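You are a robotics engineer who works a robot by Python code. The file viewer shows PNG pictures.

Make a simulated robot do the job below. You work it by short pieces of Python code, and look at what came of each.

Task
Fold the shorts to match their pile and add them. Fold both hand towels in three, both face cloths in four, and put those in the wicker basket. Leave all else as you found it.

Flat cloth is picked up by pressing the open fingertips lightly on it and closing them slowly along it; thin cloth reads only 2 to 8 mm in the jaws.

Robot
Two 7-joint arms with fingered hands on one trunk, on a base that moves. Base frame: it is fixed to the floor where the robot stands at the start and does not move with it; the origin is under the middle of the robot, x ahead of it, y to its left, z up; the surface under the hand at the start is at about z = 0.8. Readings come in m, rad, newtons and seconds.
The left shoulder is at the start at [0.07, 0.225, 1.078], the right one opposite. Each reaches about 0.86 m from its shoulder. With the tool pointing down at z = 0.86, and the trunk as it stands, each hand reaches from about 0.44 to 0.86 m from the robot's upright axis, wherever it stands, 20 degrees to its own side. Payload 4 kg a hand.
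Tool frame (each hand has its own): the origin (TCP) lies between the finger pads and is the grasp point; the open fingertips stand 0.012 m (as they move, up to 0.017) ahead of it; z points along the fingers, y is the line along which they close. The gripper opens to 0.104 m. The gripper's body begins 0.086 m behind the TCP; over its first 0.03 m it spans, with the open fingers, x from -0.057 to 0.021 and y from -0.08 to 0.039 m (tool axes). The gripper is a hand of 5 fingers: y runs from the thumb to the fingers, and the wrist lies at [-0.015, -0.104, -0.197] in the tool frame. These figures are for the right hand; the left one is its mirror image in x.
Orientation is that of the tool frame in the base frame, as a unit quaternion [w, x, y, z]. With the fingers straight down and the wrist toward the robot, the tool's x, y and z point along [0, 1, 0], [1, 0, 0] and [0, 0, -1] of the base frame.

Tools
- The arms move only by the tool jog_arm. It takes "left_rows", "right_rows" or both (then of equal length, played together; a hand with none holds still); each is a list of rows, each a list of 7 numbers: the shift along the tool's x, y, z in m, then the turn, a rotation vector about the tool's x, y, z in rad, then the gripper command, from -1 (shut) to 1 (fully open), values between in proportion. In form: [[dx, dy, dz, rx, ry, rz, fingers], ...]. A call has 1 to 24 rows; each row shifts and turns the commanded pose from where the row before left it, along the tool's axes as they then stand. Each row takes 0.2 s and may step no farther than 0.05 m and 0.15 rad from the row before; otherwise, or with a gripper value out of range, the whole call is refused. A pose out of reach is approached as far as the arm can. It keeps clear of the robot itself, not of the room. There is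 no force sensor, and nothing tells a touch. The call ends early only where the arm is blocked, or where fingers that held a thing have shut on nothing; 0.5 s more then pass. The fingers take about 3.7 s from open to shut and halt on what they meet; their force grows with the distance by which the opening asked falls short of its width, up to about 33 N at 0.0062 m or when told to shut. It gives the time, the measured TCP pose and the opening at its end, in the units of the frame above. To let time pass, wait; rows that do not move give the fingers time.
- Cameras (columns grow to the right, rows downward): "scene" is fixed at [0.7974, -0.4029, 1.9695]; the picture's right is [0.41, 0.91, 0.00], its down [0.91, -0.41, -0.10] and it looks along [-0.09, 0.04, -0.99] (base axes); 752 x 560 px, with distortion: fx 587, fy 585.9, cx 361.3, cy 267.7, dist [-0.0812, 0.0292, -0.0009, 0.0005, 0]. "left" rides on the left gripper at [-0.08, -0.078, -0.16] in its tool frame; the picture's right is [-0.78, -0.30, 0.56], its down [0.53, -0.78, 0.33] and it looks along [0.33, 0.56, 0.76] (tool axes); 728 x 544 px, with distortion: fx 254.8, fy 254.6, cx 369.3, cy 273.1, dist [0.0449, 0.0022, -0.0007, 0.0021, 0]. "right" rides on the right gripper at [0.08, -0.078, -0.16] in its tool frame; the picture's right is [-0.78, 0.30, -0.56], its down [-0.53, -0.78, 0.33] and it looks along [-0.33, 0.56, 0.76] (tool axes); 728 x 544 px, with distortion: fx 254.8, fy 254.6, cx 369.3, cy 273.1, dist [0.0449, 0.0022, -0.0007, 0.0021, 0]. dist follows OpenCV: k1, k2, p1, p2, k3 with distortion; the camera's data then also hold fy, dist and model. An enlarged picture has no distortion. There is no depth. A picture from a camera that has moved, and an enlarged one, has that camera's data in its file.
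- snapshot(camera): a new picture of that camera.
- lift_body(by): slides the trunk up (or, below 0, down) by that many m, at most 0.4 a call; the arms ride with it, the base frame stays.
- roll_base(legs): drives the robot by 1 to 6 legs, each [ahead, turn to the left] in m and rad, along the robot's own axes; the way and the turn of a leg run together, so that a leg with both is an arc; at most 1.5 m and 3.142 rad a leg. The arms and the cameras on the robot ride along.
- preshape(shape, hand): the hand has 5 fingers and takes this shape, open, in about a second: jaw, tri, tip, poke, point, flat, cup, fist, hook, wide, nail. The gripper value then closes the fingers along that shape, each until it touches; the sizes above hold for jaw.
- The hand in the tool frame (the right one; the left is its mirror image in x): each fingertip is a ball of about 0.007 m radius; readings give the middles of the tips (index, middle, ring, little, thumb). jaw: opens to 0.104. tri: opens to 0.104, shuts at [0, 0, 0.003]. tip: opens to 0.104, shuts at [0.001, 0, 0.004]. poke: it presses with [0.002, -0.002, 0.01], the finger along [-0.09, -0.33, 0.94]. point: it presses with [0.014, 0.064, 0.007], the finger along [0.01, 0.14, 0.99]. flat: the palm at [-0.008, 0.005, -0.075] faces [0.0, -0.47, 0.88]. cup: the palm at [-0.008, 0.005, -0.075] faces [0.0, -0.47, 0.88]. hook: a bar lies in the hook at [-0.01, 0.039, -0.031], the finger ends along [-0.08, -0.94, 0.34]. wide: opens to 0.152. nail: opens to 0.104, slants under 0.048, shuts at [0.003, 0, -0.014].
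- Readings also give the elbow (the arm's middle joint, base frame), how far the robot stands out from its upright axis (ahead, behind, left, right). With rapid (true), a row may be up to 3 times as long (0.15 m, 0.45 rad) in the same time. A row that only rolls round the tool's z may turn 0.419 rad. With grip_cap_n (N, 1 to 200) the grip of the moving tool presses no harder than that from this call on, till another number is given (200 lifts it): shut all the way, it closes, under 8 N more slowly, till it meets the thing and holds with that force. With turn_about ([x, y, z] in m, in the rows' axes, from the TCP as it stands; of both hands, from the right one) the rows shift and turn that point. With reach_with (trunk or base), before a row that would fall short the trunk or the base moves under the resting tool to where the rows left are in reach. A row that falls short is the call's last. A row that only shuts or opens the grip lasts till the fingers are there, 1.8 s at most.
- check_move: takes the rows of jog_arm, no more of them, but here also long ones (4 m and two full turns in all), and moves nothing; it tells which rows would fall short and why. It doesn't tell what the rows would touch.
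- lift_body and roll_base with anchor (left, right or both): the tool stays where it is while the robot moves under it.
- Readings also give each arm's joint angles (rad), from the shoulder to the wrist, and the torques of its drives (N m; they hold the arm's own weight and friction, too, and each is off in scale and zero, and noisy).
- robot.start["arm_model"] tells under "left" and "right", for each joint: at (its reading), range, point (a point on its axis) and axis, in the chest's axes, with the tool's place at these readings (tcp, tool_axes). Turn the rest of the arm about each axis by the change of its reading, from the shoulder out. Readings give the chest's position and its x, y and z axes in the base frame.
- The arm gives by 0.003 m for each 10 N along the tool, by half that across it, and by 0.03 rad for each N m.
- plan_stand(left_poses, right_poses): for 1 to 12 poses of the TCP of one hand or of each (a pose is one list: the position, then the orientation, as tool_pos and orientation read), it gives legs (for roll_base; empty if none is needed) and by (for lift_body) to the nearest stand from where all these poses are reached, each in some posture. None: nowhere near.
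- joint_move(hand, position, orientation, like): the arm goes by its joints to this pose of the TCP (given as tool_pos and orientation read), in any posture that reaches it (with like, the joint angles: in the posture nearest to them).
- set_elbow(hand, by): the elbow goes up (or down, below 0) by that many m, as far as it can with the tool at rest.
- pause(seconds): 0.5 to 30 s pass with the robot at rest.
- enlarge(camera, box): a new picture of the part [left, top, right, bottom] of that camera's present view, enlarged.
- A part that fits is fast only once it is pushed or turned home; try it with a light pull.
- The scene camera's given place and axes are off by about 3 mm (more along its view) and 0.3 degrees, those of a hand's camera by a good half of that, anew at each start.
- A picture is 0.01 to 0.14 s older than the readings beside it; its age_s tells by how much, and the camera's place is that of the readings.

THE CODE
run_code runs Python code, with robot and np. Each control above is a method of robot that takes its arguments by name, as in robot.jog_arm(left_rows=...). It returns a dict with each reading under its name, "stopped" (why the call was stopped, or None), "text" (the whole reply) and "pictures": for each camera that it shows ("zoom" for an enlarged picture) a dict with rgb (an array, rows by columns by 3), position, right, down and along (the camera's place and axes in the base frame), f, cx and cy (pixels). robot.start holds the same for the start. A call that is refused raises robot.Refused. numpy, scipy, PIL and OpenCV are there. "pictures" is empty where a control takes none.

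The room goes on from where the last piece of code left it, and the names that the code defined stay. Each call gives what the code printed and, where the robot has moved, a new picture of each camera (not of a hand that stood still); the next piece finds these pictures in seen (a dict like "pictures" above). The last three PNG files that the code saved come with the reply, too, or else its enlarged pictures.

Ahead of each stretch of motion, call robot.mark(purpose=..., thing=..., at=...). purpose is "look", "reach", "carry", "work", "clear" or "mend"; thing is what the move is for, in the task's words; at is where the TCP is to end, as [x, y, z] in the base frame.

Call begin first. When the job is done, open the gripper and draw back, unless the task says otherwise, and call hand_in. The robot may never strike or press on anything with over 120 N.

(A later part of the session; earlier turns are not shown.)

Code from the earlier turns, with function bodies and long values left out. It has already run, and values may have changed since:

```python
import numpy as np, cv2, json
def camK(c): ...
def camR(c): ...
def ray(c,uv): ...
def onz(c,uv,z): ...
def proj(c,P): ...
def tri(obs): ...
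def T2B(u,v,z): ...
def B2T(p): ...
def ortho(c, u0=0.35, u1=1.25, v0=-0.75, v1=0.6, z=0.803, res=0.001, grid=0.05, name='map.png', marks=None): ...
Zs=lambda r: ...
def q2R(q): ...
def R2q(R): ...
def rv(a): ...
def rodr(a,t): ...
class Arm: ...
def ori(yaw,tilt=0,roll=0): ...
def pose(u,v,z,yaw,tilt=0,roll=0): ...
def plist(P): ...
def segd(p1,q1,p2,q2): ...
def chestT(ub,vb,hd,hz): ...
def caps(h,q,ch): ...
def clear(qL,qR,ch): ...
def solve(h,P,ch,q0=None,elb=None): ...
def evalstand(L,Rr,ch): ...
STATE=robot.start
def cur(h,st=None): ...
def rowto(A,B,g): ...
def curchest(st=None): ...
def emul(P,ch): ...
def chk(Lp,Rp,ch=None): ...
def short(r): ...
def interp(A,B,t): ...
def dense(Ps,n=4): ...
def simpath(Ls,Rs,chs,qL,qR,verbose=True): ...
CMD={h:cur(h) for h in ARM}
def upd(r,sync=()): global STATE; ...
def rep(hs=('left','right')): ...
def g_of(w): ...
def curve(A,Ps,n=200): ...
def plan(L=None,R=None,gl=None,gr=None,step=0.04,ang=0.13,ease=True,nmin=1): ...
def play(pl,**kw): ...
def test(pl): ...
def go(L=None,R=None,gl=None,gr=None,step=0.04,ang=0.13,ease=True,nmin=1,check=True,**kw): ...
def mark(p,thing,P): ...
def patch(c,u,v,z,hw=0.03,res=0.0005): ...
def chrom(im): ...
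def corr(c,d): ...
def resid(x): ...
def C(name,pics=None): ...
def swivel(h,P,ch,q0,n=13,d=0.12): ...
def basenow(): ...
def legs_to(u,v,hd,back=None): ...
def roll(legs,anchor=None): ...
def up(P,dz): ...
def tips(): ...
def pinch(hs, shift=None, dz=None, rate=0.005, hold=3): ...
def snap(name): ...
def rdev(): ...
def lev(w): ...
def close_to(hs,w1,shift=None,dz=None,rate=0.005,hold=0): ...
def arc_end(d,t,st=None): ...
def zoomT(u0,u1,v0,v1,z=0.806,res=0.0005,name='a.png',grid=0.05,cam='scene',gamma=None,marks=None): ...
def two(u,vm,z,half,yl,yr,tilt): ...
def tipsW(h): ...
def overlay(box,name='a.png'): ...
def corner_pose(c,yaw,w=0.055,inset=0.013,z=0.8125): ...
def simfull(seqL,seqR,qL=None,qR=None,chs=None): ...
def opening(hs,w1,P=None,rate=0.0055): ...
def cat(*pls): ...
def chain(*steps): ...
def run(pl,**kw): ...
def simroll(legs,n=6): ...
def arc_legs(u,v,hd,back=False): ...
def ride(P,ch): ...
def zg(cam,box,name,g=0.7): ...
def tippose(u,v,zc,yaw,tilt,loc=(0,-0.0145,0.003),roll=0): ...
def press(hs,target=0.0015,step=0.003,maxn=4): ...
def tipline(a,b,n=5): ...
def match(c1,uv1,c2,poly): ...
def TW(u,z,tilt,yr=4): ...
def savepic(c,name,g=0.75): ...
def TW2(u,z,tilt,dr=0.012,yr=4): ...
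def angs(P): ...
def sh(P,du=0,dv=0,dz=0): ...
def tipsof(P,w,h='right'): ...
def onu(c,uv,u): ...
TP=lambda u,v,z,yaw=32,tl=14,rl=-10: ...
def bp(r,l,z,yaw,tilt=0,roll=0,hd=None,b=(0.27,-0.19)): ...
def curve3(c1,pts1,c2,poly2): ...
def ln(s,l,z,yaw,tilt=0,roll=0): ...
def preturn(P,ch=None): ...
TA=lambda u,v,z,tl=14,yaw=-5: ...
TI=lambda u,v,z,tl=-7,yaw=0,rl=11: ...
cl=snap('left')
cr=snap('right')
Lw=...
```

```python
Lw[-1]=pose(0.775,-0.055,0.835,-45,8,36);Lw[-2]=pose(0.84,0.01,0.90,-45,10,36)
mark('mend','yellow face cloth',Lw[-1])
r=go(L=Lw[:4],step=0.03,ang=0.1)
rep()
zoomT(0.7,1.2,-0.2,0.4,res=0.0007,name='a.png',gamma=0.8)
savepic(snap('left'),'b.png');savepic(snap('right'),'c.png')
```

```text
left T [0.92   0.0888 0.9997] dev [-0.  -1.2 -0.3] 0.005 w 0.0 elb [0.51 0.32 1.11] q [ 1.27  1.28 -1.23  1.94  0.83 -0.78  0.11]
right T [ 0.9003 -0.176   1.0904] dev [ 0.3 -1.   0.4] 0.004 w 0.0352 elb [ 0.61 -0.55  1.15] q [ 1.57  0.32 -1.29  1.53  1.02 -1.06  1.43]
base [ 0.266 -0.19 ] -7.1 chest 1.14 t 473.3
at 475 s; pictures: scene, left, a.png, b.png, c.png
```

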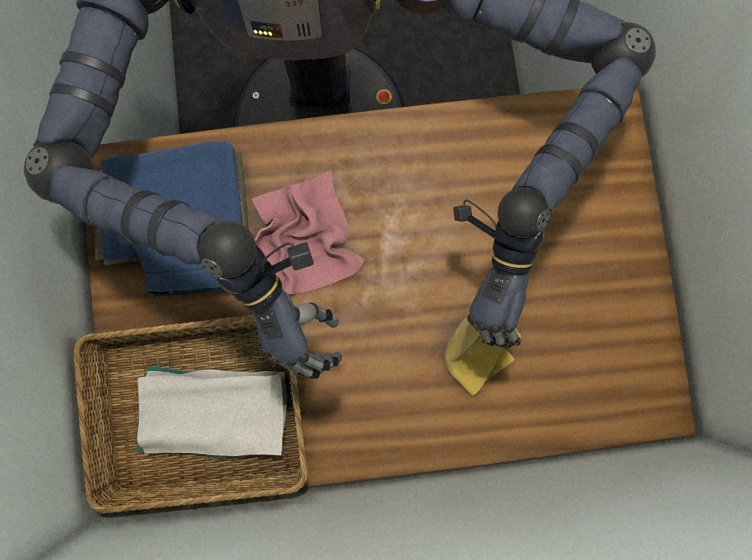

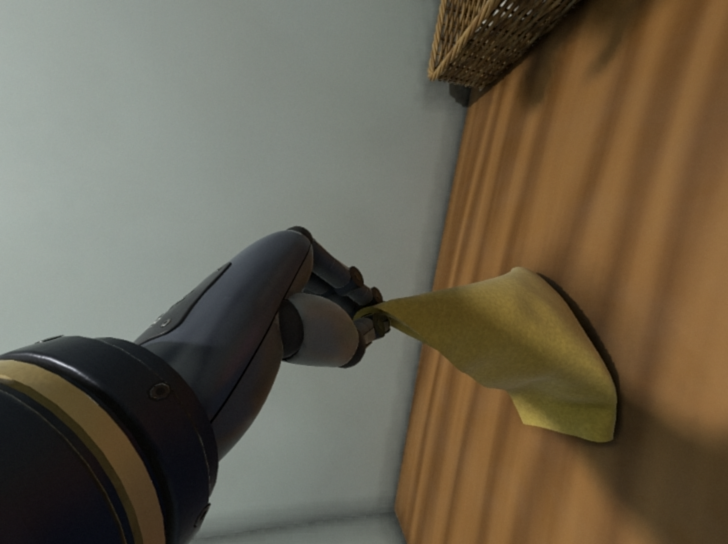

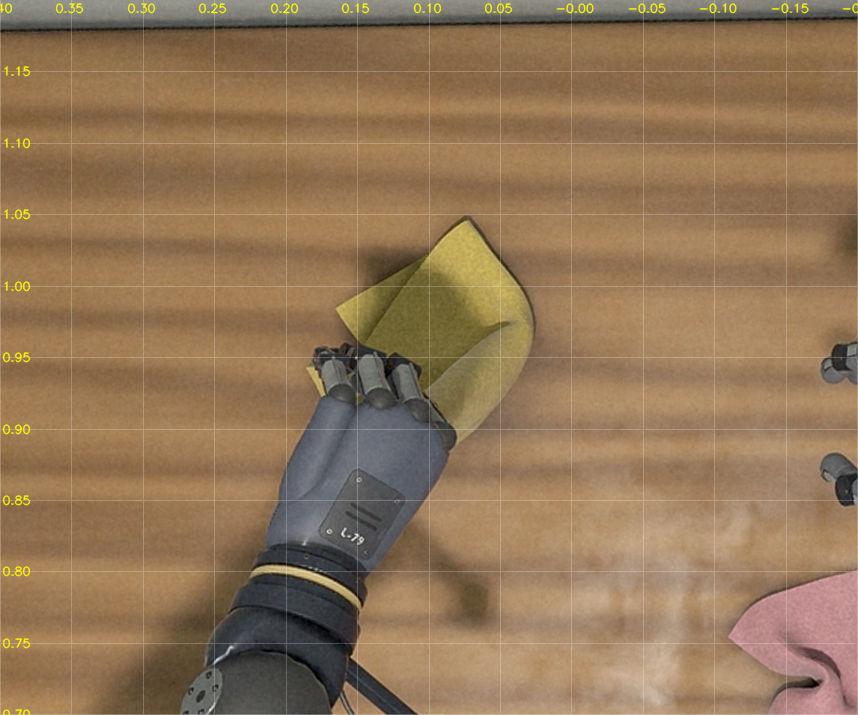

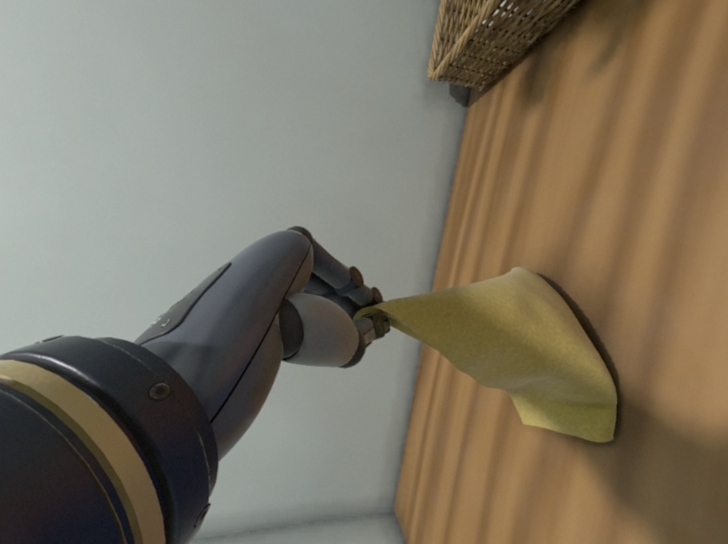

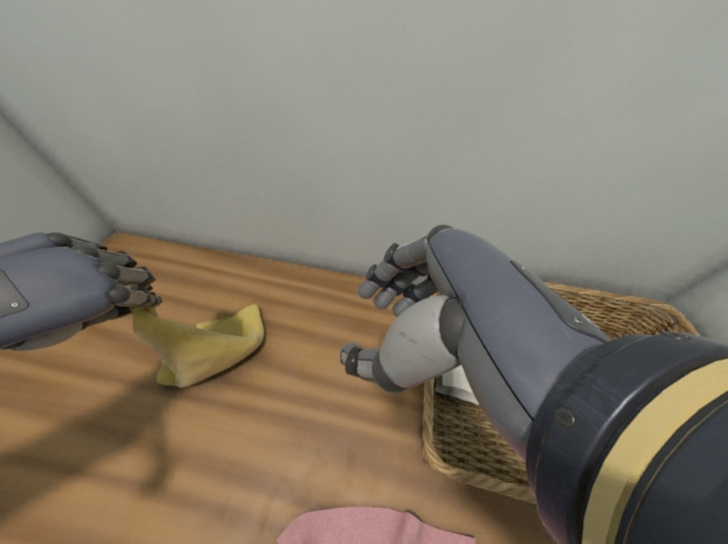

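```python
cR=zg('right',[110,270,290,405],'a.png',0.7);cL=zg('left',[370,230,650,470],'b.png',0.7)
cS=zoomT(0.85,1.1,-0.02,0.23,res=0.0003,name='c.png',gamma=0.6)
```

```text
at 481 s; pictures: a.png, b.png, c.png
```

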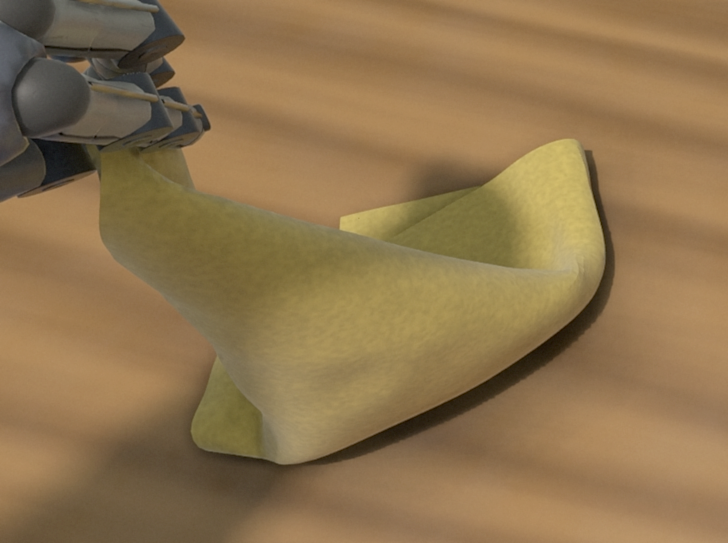

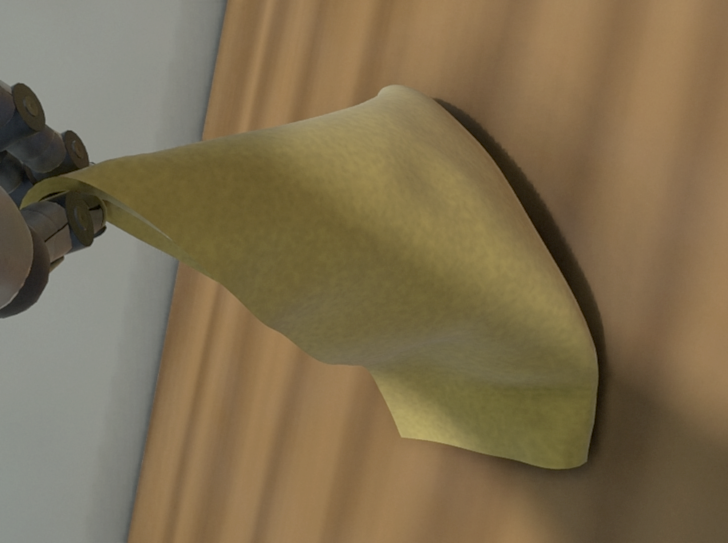

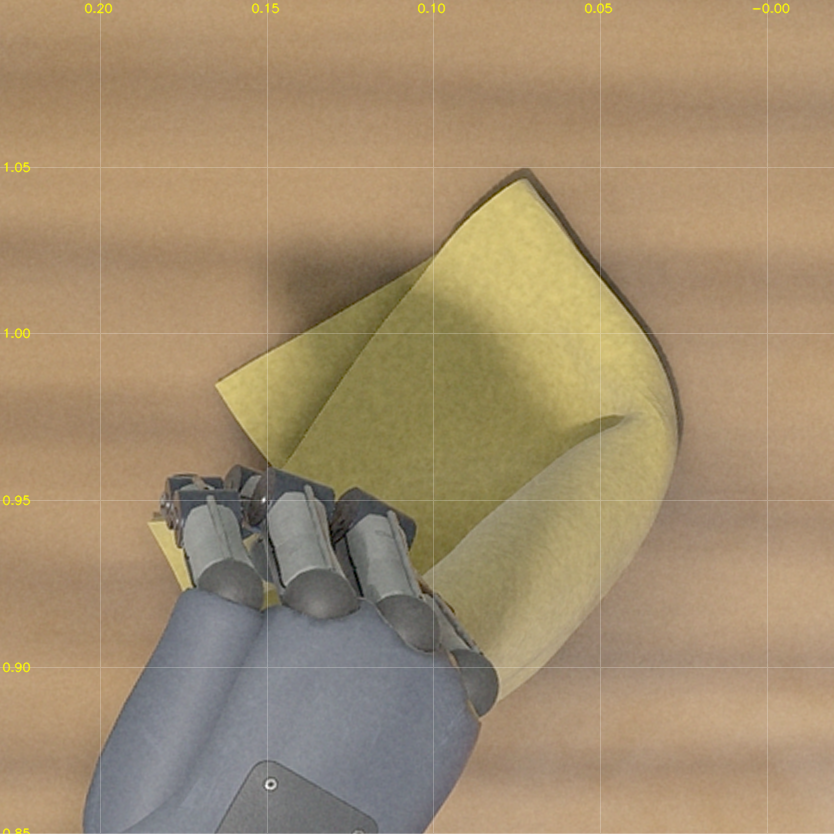

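```python
r=go(L=[pose(0.84,0.01,0.91,-45,10,36),pose(0.765,-0.05,0.838,-45,8,36)],step=0.025,ang=0.1)
rep()
cS=zoomT(0.65,1.1,-0.2,0.3,res=0.0006,name='a.png',gamma=0.7)
savepic(snap('right'),'c.png')
```

```text
left T [ 0.7656 -0.0502  0.8376] dev [ 0.6 -0.2 -0.4] 0.002 w 0.0 elb [0.55 0.27 1.02] q [ 0.88  1.   -1.41  2.34  0.04 -1.28  0.67]
right T [ 0.9002 -0.176   1.0904] dev [ 0.2 -1.   0.4] 0.004 w 0.0352 elb [ 0.61 -0.55  1.15] q [ 1.57  0.32 -1.29  1.54  1.02 -1.06  1.43]
base [ 0.266 -0.19 ] -7.1 chest 1.14 t 487.9
at 490 s; pictures: scene, left, a.png, c.png
```

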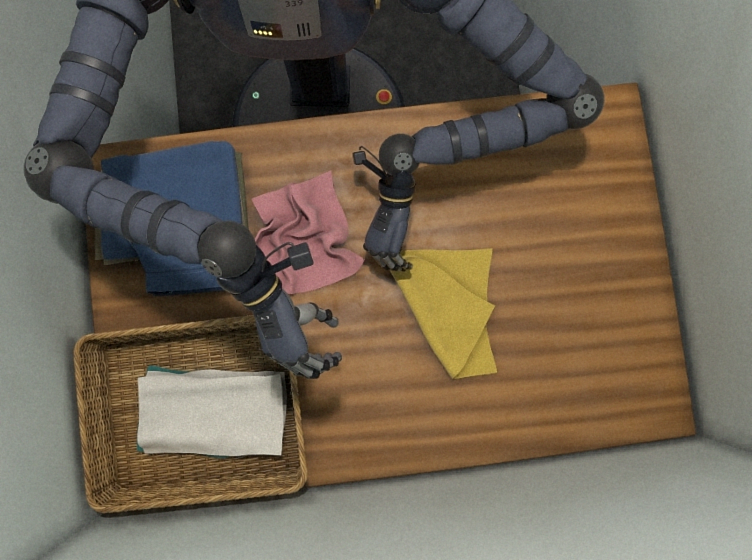

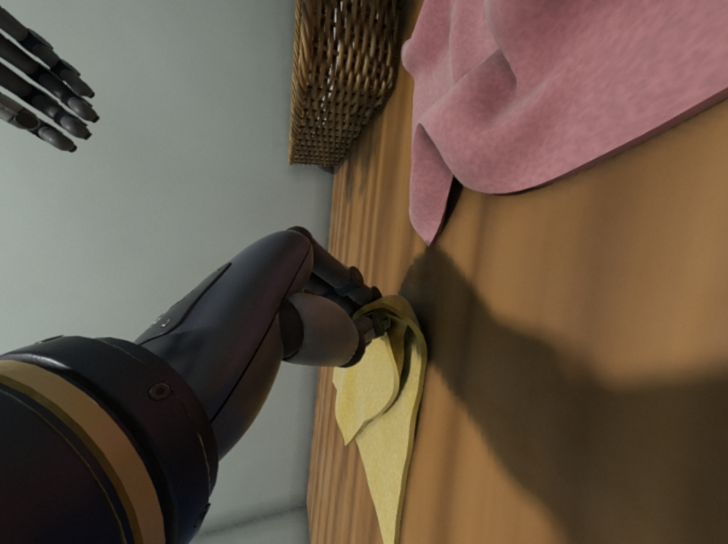

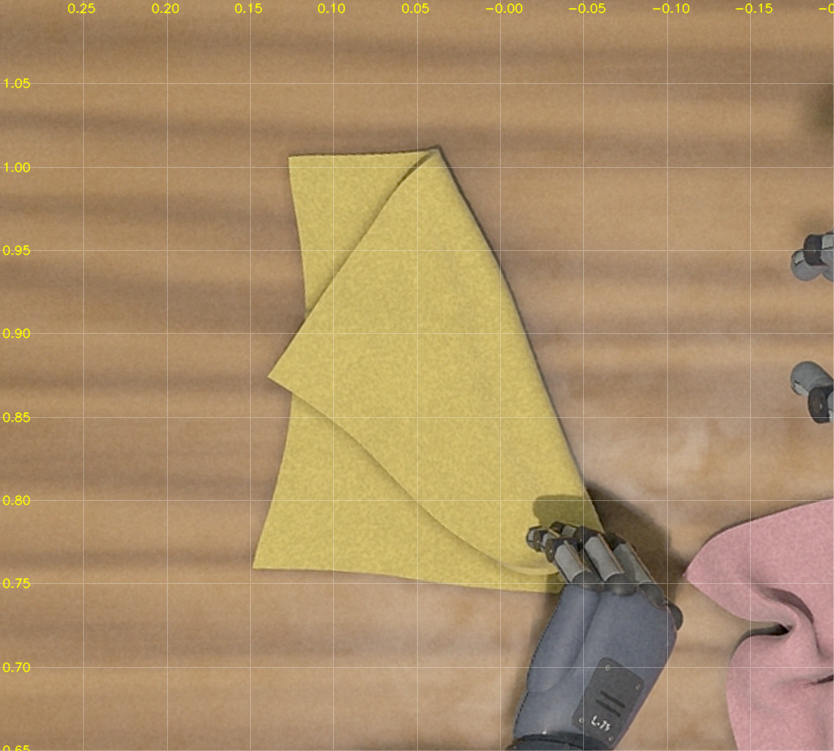

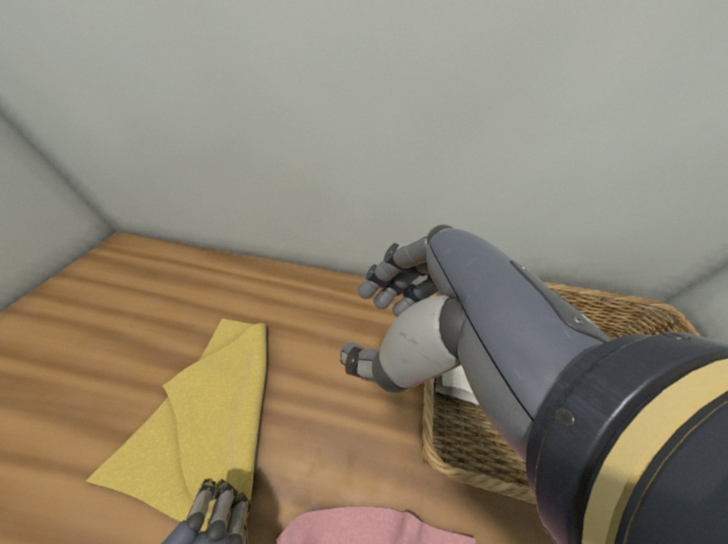

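```python
P1=pose(0.757,-0.062,0.834,-45,8,25)
Hv=tippose(0.872,0.135,0.86,-75,14,loc=(0,-(0.025+.008),.003))
mid=pose(0.78,-0.04,0.90,-52,10,18)
print(short(chk([P1,mid,Hv],None)));simfull([P1,mid,Hv],[CMD['right']]*3)
mark('clear','yellow face cloth',mid)
r=run(chain(lambda:opening(['left'],0.05,{'left':P1}),lambda:plan(L=[mid],step=0.02)))
rep(['left'])
cS=zoomT(0.65,1.1,-0.2,0.3,res=0.0006,name='a.png',gamma=0.7)
```

```text
every row is in reach
left fingertips at the last pose, as n
0 err 0.0 arm/wall/body [0.21 0.1  0.18] eL [0.55 0.27 1.02] eR [ 0.61 -0.54  1.15] [ 0.9  1.  -1.4  2.3  0.  -1.3  0.7] [ 1.6  0.3 -1.3  1.5  1.  -1.1  1.4]
1 err 0.0 arm/wall/body [0.21 0.1  0.18] eL [0.54 0.28 1.03] eR [ 0.61 -0.54  1.15] [ 0.9  1.  -1.4  2.3  0.2 -1.1  0.7] [ 1.6  0.3 -1.3  1.5  1.  -1.1  1.4]
2 err 0.0 arm/wall/body [0.17 0.1  0.19] eL [0.52 0.31 1.09] eR [ 0.61 -0.54  1.15] [ 1.1  1.2 -1.3  2.3  0.7 -0.8  0.4] [ 1.6  0.3 -1.3  1.5  1.  -1.1  1.4]
3 err 0.0 arm/wall/body [0.19 0.1  0.27] eL [0.55 0.29 1.08] eR [ 0.61 -0.54  1.15] [ 1.2  1.1 -1.3  1.2  2.3 -1.1 -1.4] [ 1.6  0.3 -1.3  1.5  1.  -1.1  1.4]
left T [ 0.7811 -0.0399  0.8999] dev [ 1.1  0.1 -0.1] 0.005 w 0.049 elb [0.51 0.31 1.08] q [ 1.07  1.23 -1.27  2.28  0.75 -0.84  0.39]
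base [ 0.266 -0.19 ] -7.1 chest 1.14 t 496.5
at 497 s; pictures: scene, left, a.png
```

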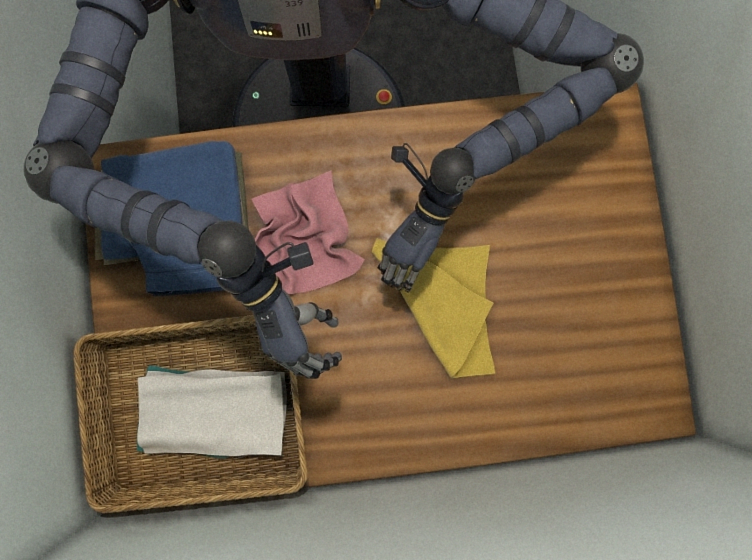

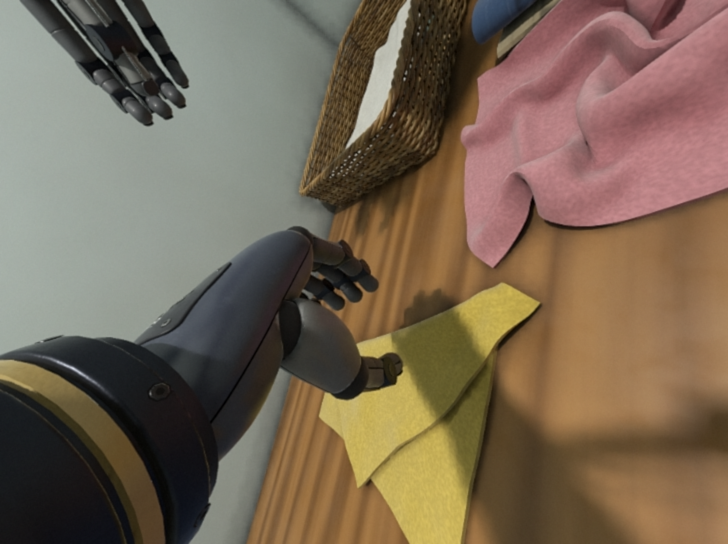

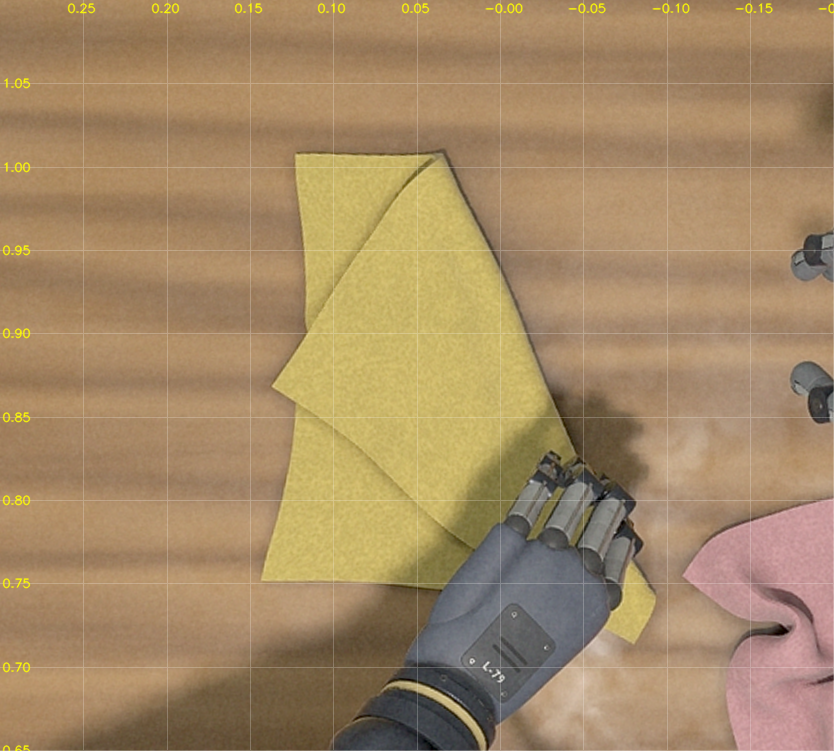

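```python
w=0.045;locT=(0,-(w/2+.008),.003)
Hv=tippose(0.869,0.128,0.83,-72,14,loc=locT)
mark('reach','yellow face cloth',Hv)
r=go(L=[tippose(0.85,0.10,0.88,-66,14,loc=locT),Hv],gl=g_of(w),step=0.035)
rep(['left']);tips()
cL=zg('left',[300,270,480,405],'a.png',0.6)
P=cur('left');th=P[0]+P[1]@np.array(STATE['left_fingertips'][4]);print(B2T(th))
print(proj(cL,[th,T2B(0.868,0.136,0.805),T2B(0.869,0.128,0.805)]))
```

```text
left T [0.8789 0.1001 0.8396] dev [ 1.  -0.4 -0.7] 0.006 w 0.0453 elb [0.55 0.29 1.06] q [ 1.05  1.1  -1.2   1.2   2.28 -1.06 -1.38]
base [ 0.266 -0.19 ] -7.1 chest 1.14 t 498.5
left [[-0.0065, 0.0294, 0.0034], [0.0106, 0.03, 0.0041], [0.0284, 0.0297, 0.0004], [-0.0008, -0.0297, 0.002]] [10.19, 5.22, 7.69, 1.89, 0.69, 0.23, -0.02]
right [[0.0065, 0.0243, 0.0037], [-0.0111, 0.0253, 0.004], [-0.0281, 0.0249, -0.0011], [0.0004, -0.0263, 0.0024]] [12.87, 0.0, 6.81, 1.24, -0.76, 0.98, -0.12]
[0.86951118 0.12682288 0.83035145]
[[369.42325111 350.59974006]
 [451.82604717 443.93902657]
 [447.06931669 399.3983344 ]]
at 499 s; pictures: scene, left, a.png
```

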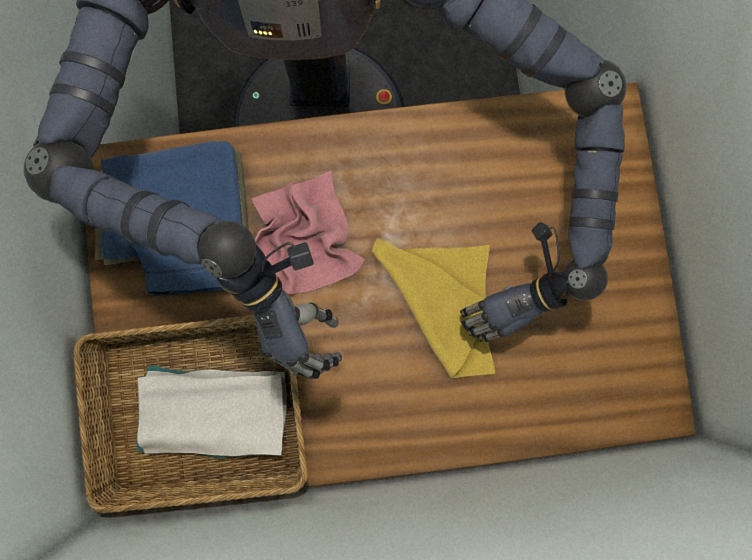

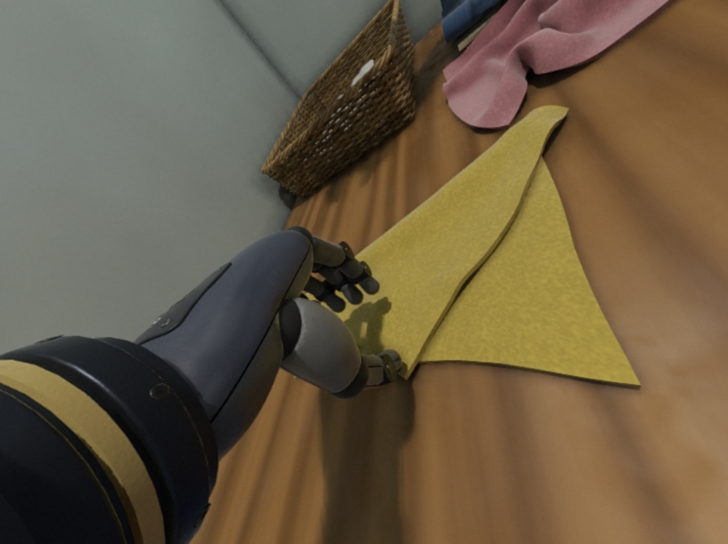

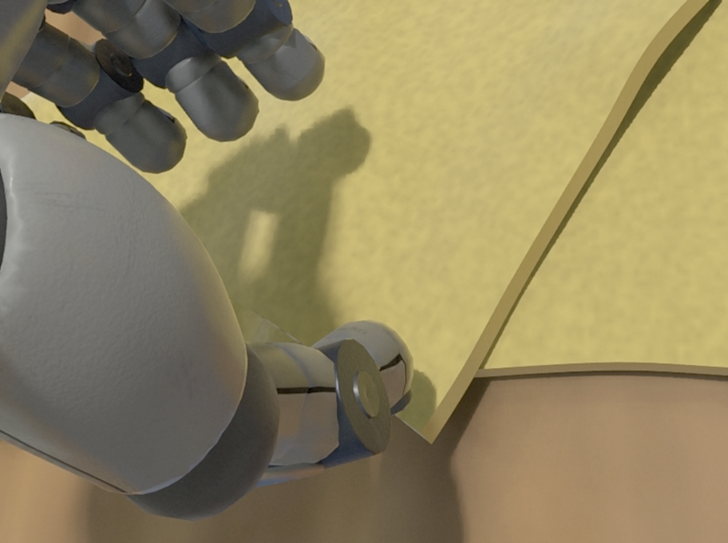

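```python
D0=tippose(0.869,0.1305,0.8105,-72,14,loc=locT)
D1=tippose(0.855,0.208,0.8088,-72,14,loc=locT)
mark('work','yellow face cloth',D1)
r=go(L=[D0],step=0.012,ease=False)
print(press(['left'],0.0012))
dz=CMD['left'][0][2]-D0[0][2];print(dz)
D1=sh(CMD['left'],-0.014,0.078,0)
r=go(L=[D1],step=0.015)
rep(['left'])
cL=zg('left',[260,200,560,425],'a.png',0.6)
cS=zoomT(0.65,1.1,-0.2,0.3,res=0.0006,name='b.png',gamma=0.7)
```

```text
{'left': np.float64(0.0011)}
0.0
left T [0.8651 0.18   0.8223] dev [ 1.1 -1.1  1.5] 0.002 w 0.0455 elb [0.53 0.3  1.06] q [ 0.99  1.13 -1.16  1.    2.36 -1.21 -1.58]
base [ 0.266 -0.19 ] -7.1 chest 1.141 t 501.1
at 501 s; pictures: scene, left, a.png, b.png
```

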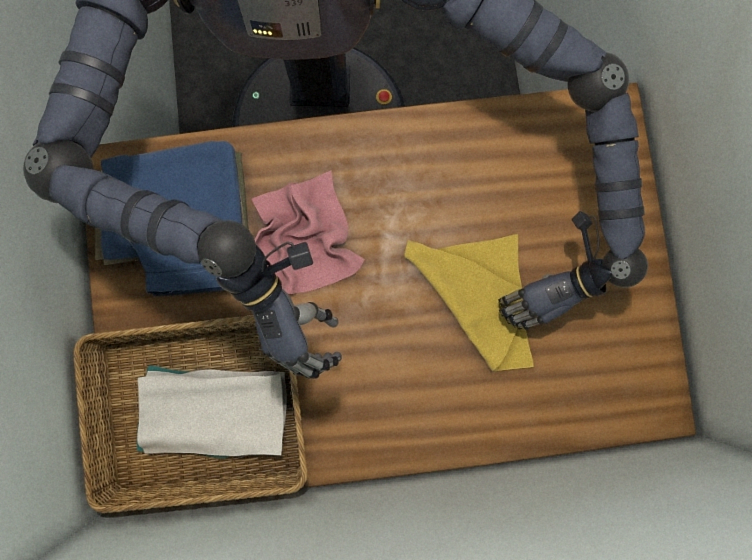

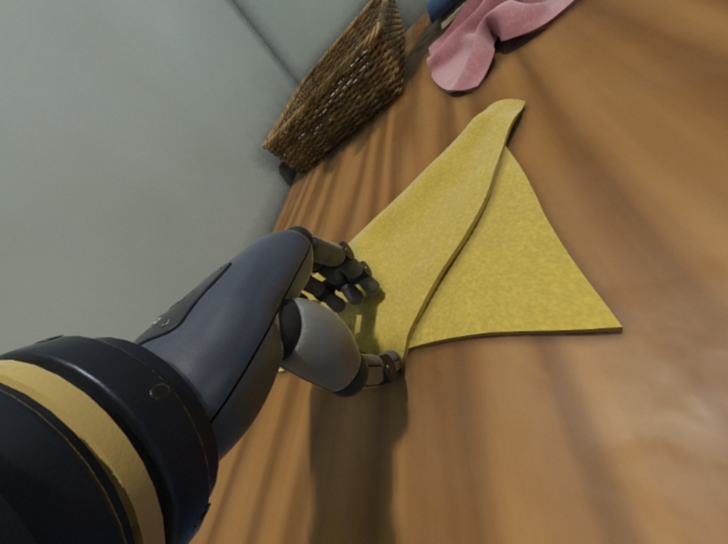

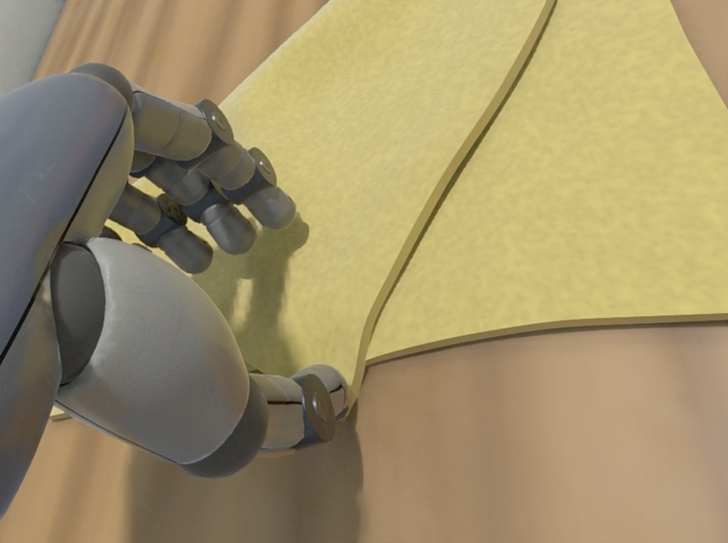

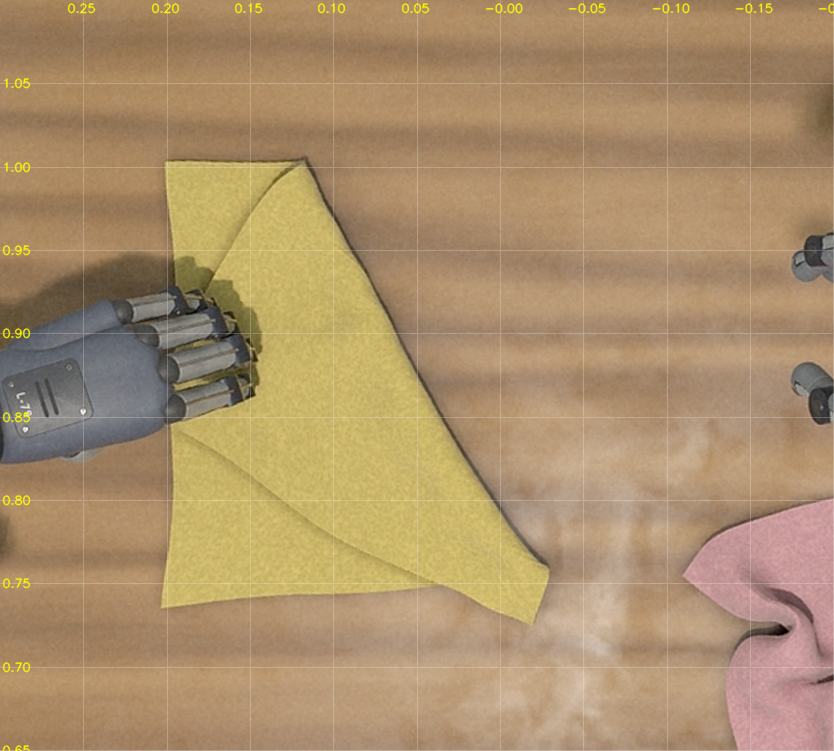

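```python
wR=0.036;locR=(0,-(wR/2+.008),.003)
Rp=tippose(0.760,0.11,0.8095,15,22,loc=locR)
Rw=[pose(0.82,-0.03,0.98,8,15,15),up(Rp,0.035),Rp]
print(short(chk(None,Rw)))
L2=sh(CMD['left'],0.05,0.068)
simfull([CMD['left']]*3+[L2],Rw+[Rp])
print(tipsof(Rp,wR),tipsof(CMD['left'],w,'left'),short(chk([L2],None)))
```

```text
right: row 2, 3 (row 2: the arm would meet the robot's body; short by 0.082 m and 0.122 rad; no clear posture reaches the last pose from here; with reach_wit
0 err 0.0 arm/wall/body [0.34 0.1  0.3 ] eL [0.53 0.3  1.06] eR [ 0.61 -0.54  1.15] [ 1.   1.1 -1.2  1.   2.4 -1.2 -1.6] [ 1.6  0.3 -1.3  1.5  1.  -1.1  1.4]
1 err 0.0 arm/wall/body [0.19 0.12 0.24] eL [0.53 0.3  1.06] eR [ 0.64 -0.42  1.13] [ 1.   1.1 -1.2  1.   2.4 -1.2 -1.6] [ 1.5 -0.1 -1.6  1.6  0.7 -1.2  1.6]
2 err 0.158 arm/wall/body [0.1  0.14 0.18] eL [0.53 0.3  1.06] eR [ 0.59 -0.32  1.  ] [ 1.   1.1 -1.2  1.   2.4 -1.2 -1.6] [ 1.1 -0.4 -1.6  1.   0.1 -1.3  1.4]
3 err 0.164 arm/wall/body [0.13 0.14 0.16] eL [0.53 0.3  1.06] eR [ 0.57 -0.31  0.97] [ 1.   1.1 -1.2  1.   2.4 -1.2 -1.6] [ 1.  -0.4 -1.6  1.  -0.  -1.2  1.4]
4 err 0.164 arm/wall/body [0.15 0.08 0.16] eL [0.6  0.24 1.06] eR [ 0.57 -0.31  0.97] [ 1.1  0.9 -1.   0.4  2.1 -1.6 -1.8] [ 1.  -0.4 -1.6  1.  -0.  -1.2  1.4]
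{'thumb': [0.76, 0.11, 0.81], 'index': [0.804, 0.128, 0.828], 'mid': [0.809, 0.112, 0.828], 'ring': [0.813, 0.095, 0.832], 'cam': [0.634, 0.159, 0.941], 'wrist': [0.622, 0.057, 0.966]} {'thumb': [0.855, 0.208, 0.81], 'index': [0.867, 0.151, 0.824], 'mid': [0.884, 0.156, 0.824], 'ring': [0.9, 0.162, 0.828], 'cam': [0.752, 0.265, 0.957], 'wrist': [0.832, 0.327, 0.987]} left : row 1 (row 1: the arm is stretched; short by 0.018 m and 0.0 rad; the last pose is in reach with the trunk moved by -0.1 m; with reach_with the robot
at 501 s; pictures: scene
```

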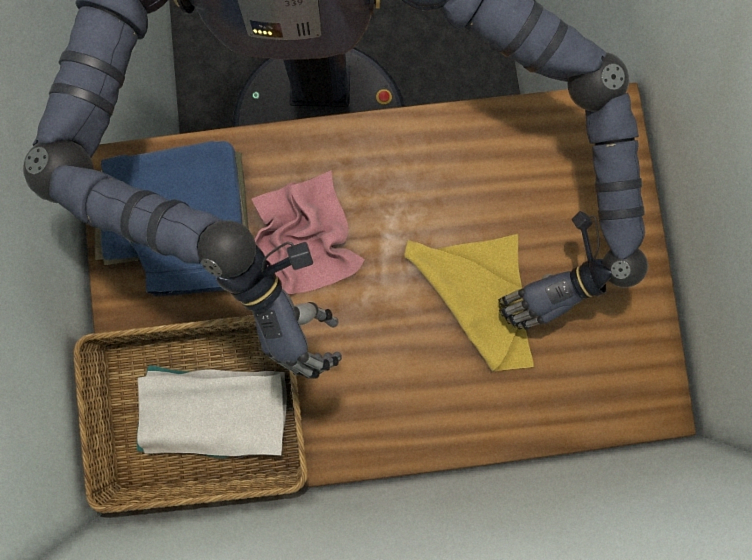

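```python
for yaw,tilt,rl in [(45,22,0),(55,22,0),(65,22,0),(45,25,20),(30,25,30)]:
    Rp=tippose(0.760,0.11,0.8095,yaw,tilt,loc=locR,roll=rl)
    print(yaw,tilt,rl,short(chk(None,[pose(0.82,-0.03,0.98,yaw/2,15,15),up(Rp,0.035),Rp])))
for nm,L_,R_ in [('mid',[pose(0.87,0.168,0.813,-10,2)],[pose(0.87,-0.035,0.813,10,2)]),('end',[pose(0.77,0.168,0.833,-10,42)],[pose(0.77,-0.035,0.833,10,42)])]:
    print(nm,short(chk(L_,R_)))
```

```text
45 22 0 right: row 2, 3 (row 2: the arm would meet the robot's body; short by 0.025 m and 0.052 rad; no clear posture reaches the last pose from here; it does with t
55 22 0 right: row 2, 3 (row 2: the arm would meet the robot's body; short by 0.013 m and 0.035 rad; the last pose is in reach with the trunk moved by -0.15 m; with 
65 22 0 right: row 2, 3 (row 2: the arm would meet the robot's body; short by 0.008 m and 0.017 rad; the last pose is in reach with the trunk moved by -0.1 m; with r
45 25 20 every row is in reach
right fingertips at the last pose, as 
30 25 30 every row is in reach
right fingertips at the last pose, as 
mid every row is in reach
left fingertips at the last pose, as n
end every row is in reach
left fingertips at the last pose, as n
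at 501 s; pictures: scene
```

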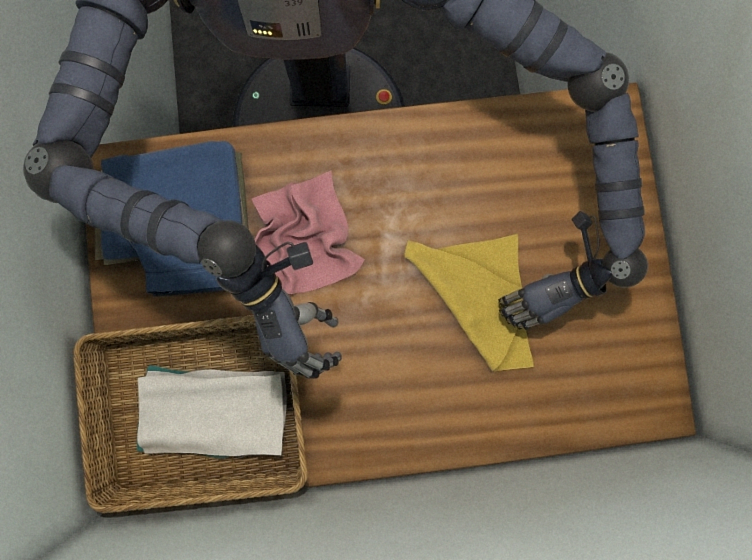

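```python
Rp=tippose(0.760,0.11,0.8095,45,30,loc=locR,roll=17)
Rw=[pose(0.82,-0.03,0.98,22,18,25),up(Rp,0.035),Rp]
print(short(chk(None,Rw)),tipsof(Rp,wR))
print('little',B2T(Rp[0]+Rp[1]@np.array([-0.043,0.025,-0.016])))
for yaw in(-60,-52,-45):
    L2=tippose(0.905,0.277,0.8088,yaw,14,loc=locT);L3=(T2B(0.905,0.277,0.8095)-ori(yaw,2)@np.array(locT),ori(yaw,2))
    print(yaw,short(chk([L2,L3],None)))
L2=tippose(0.905,0.277,0.8088,-55,14,loc=locT)
simfull([CMD['left']]*3+[L2],Rw+[Rp])
```

```text
every row is in reach
right fingertips at the last pose, as  {'thumb': [0.76, 0.11, 0.81], 'index': [0.787, 0.145, 0.836], 'mid': [0.8, 0.135, 0.831], 'ring': [0.813, 0.124, 0.831], 'cam': [0.644, 0.035, 0.939], 'wrist': [0.698, -0.055, 0.932]}
little [0.8222569  0.10624684 0.83984784]
-60 every row is in reach
left fingertips at the last pose, as n
-52 every row is in reach
left fingertips at the last pose, as n
-45 every row is in reach
left fingertips at the last pose, as n
0 err 0.0 arm/wall/body [0.34 0.1  0.3 ] eL [0.53 0.3  1.06] eR [ 0.61 -0.54  1.15] [ 1.   1.1 -1.2  1.   2.4 -1.2 -1.6] [ 1.6  0.3 -1.3  1.5  1.  -1.1  1.4]
1 err 0.0 arm/wall/body [0.19 0.11 0.26] eL [0.53 0.3  1.06] eR [ 0.63 -0.48  1.09] [ 1.   1.1 -1.2  1.   2.4 -1.2 -1.6] [ 1.4  0.1 -1.5  1.6  0.7 -0.8  1.3]
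2 err 0.0 arm/wall/body [0.04 0.14 0.2 ] eL [0.53 0.3  1.06] eR [ 0.6  -0.35  1.02] [ 1.   1.1 -1.2  1.   2.4 -1.2 -1.6] [ 1.2 -0.3 -1.7  1.1  0.4 -0.4  1.2]
3 err 0.0 arm/wall/body [0.03 0.14 0.19] eL [0.53 0.3  1.06] eR [ 0.59 -0.34  0.99] [ 1.   1.1 -1.2  1.   2.4 -1.2 -1.6] [ 1.1 -0.3 -1.7  1.   0.3 -0.3  1.2]
4 err 0.0 arm/wall/body [0.06 0.08 0.19] eL [0.57 0.27 1.06] eR [ 0.59 -0.34  0.99] [ 1.1  1.  -1.1  0.6  2.4 -1.2 -1.6] [ 1.1 -0.3 -1.7  1.   0.3 -0.3  1.2]
at 501 s; pictures: scene
```

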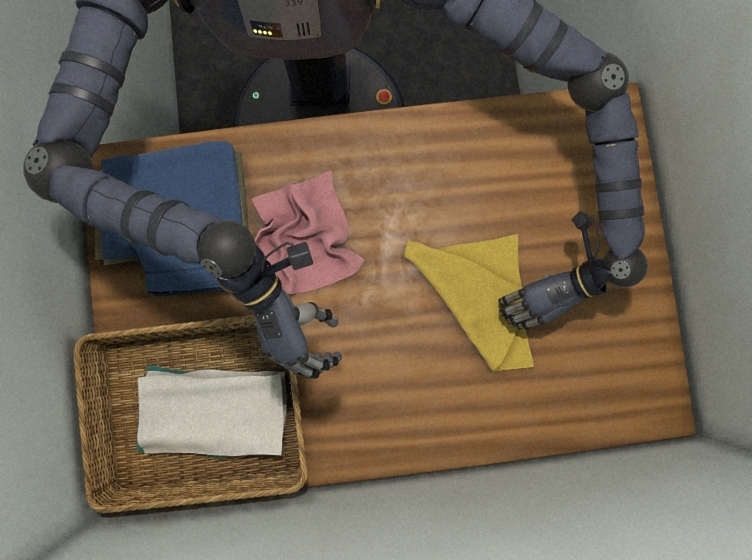

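```python
La=tippose(0.874,0.230,0.8092,-72,14,loc=locT);Lb=tippose(0.878,0.283,0.8088,-70,14,loc=locT)
Lc=tippose(0.878,0.283,0.8088,-70,lev(w)+0.5,loc=locT)
print(short(chk([La,Lb,Lc],None)))
mark('reach','yellow face cloth',Rp)
r=go(R=Rw,step=[0.04,0.035,0.012])
print(press(['right'],0.002))
rep()
savepic(snap('right'),'a.png',0.7)
```

```text
every row is in reach
left fingertips at the last pose, as n
{'right': np.float64(0.002)}
left T [0.8649 0.1802 0.8223] dev [ 1.  -0.9  1.5] 0.004 w 0.0453 elb [0.53 0.3  1.06] q [ 0.99  1.13 -1.16  1.    2.36 -1.21 -1.58]
right T [0.7744 0.1238 0.8261] dev [-1.1 -0.5  2. ] 0.003 w 0.0359 elb [ 0.59 -0.34  0.99] q [ 1.07 -0.29 -1.63  1.05  0.32 -0.31  1.12]
base [ 0.266 -0.19 ] -7.1 chest 1.141 t 505.1
at 505 s; pictures: scene, right, a.png
```

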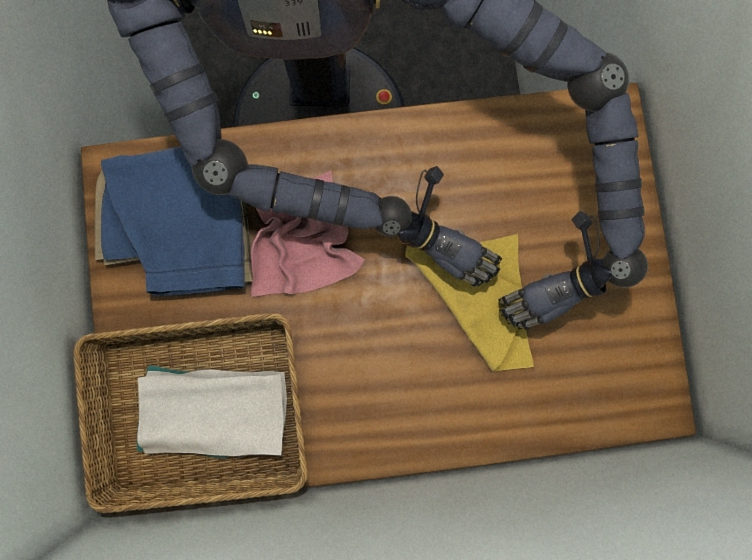

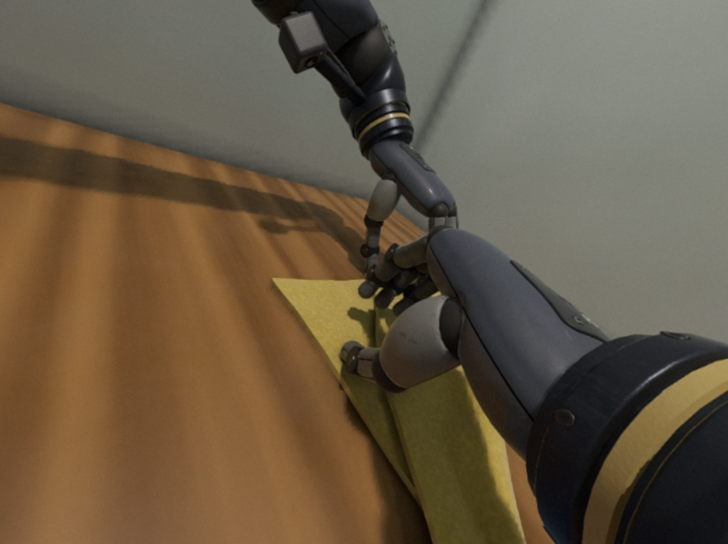

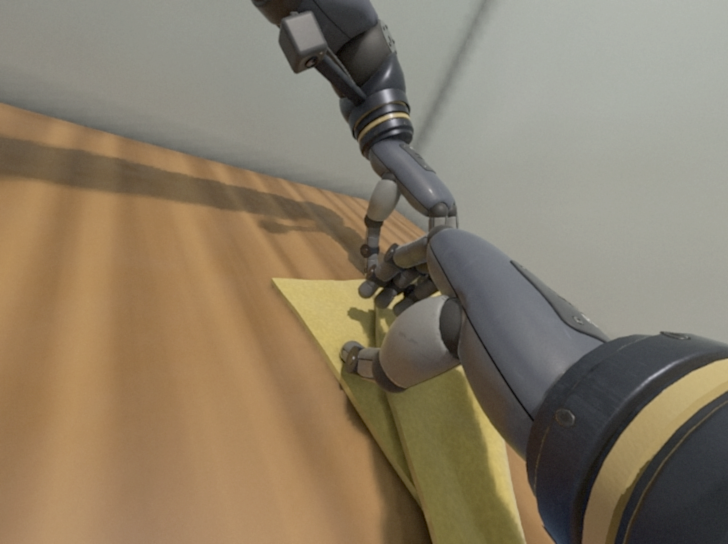

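```python
La=tippose(0.874,0.230,0.8096,-72,14,loc=locT);Lb=tippose(0.878,0.283,0.8092,-70,14,loc=locT)
mark('work','yellow face cloth',Lb)
r=go(L=[La,Lb],step=[0.008,0.015])
rep(['left'])
cL=zg('left',[260,200,560,425],'a.png',0.6)
cS=zoomT(0.65,1.1,-0.1,0.4,res=0.0006,name='b.png',gamma=0.7)
```

```text
left T [0.8886 0.2545 0.8211] dev [ 0.7 -1.4  1.6] 0.005 w 0.0453 elb [0.59 0.25 1.06] q [ 1.13  0.91 -1.13  0.37  2.29 -1.52 -1.82]
base [ 0.266 -0.19 ] -7.1 chest 1.141 t 507.5
at 507 s; pictures: scene, left, a.png, b.png
```

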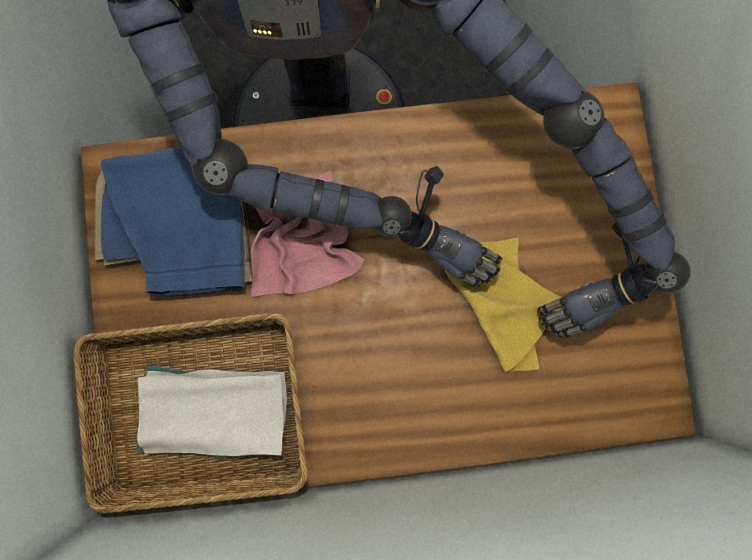

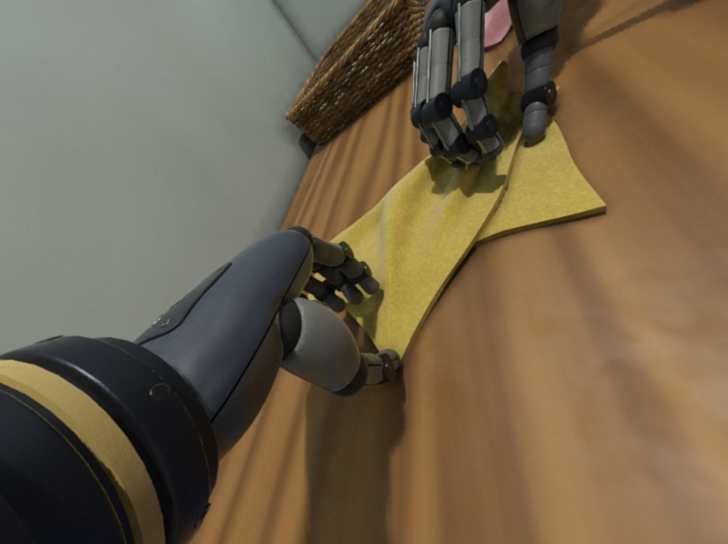

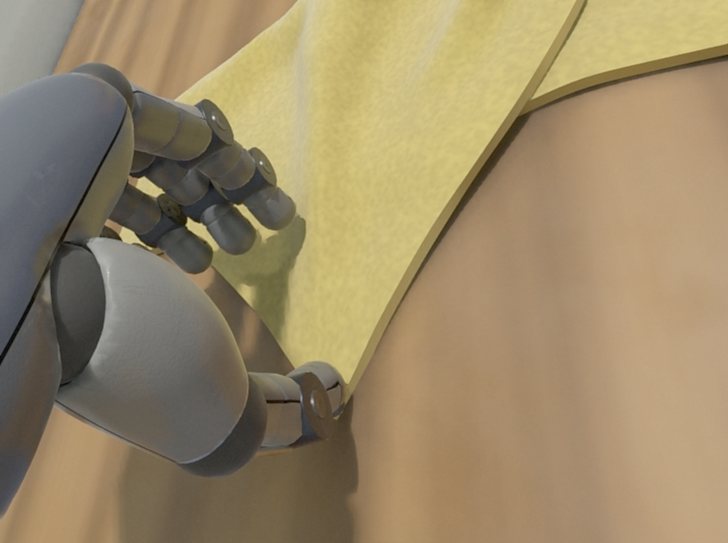

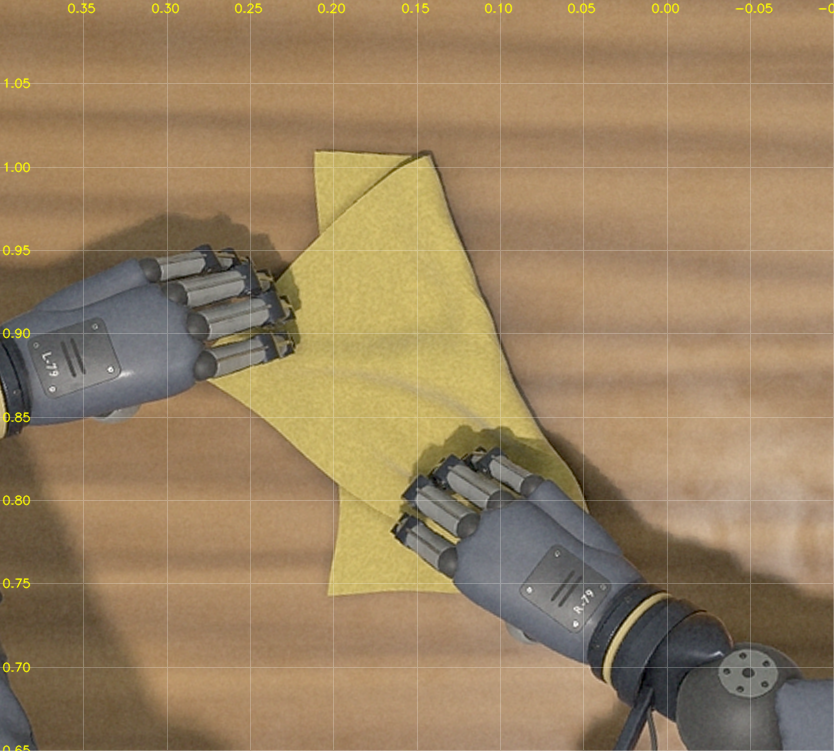

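```python
Lc=tippose(0.878,0.283,0.8092,-70,lev(w)+0.3,loc=locT)
print(B2T(Lc[0]))
r=go(L=[Lc],step=0.01,ang=0.08)
print(press(['left'],0.0018))
r=close_to(['left'],0.0,hold=3)
rep(['left']);tips()
cL=zg('left',[260,200,560,425],'a.png',0.6)
```

```text
[0.88838458 0.2544686  0.8133677 ]
{'left': np.float64(0.0017)}
left T [0.8886 0.2538 0.8138] dev [ 0.2 -0.6  0.4] 0.006 w 0.0035 elb [0.58 0.26 1.06] q [ 1.13  0.98 -1.19  0.6   2.16 -1.39 -1.66]
base [ 0.266 -0.19 ] -7.1 chest 1.141 t 511.5
left [[-0.005, 0.0112, 0.0047], [0.0119, 0.0064, 0.0022], [0.0277, 0.0025, 0.0006], [0.0003, -0.0035, 0.0]] [10.14, 5.16, 4.2, 1.5, 0.58, 0.14, -0.07]
right [[0.0065, 0.0243, 0.0037], [-0.0111, 0.0253, 0.004], [-0.0281, 0.0249, -0.0011], [0.0001, -0.0253, 0.0029]] [8.52, -3.23, 3.68, 3.18, -0.49, 0.41, -0.22]
at 512 s; pictures: scene, left, a.png
```

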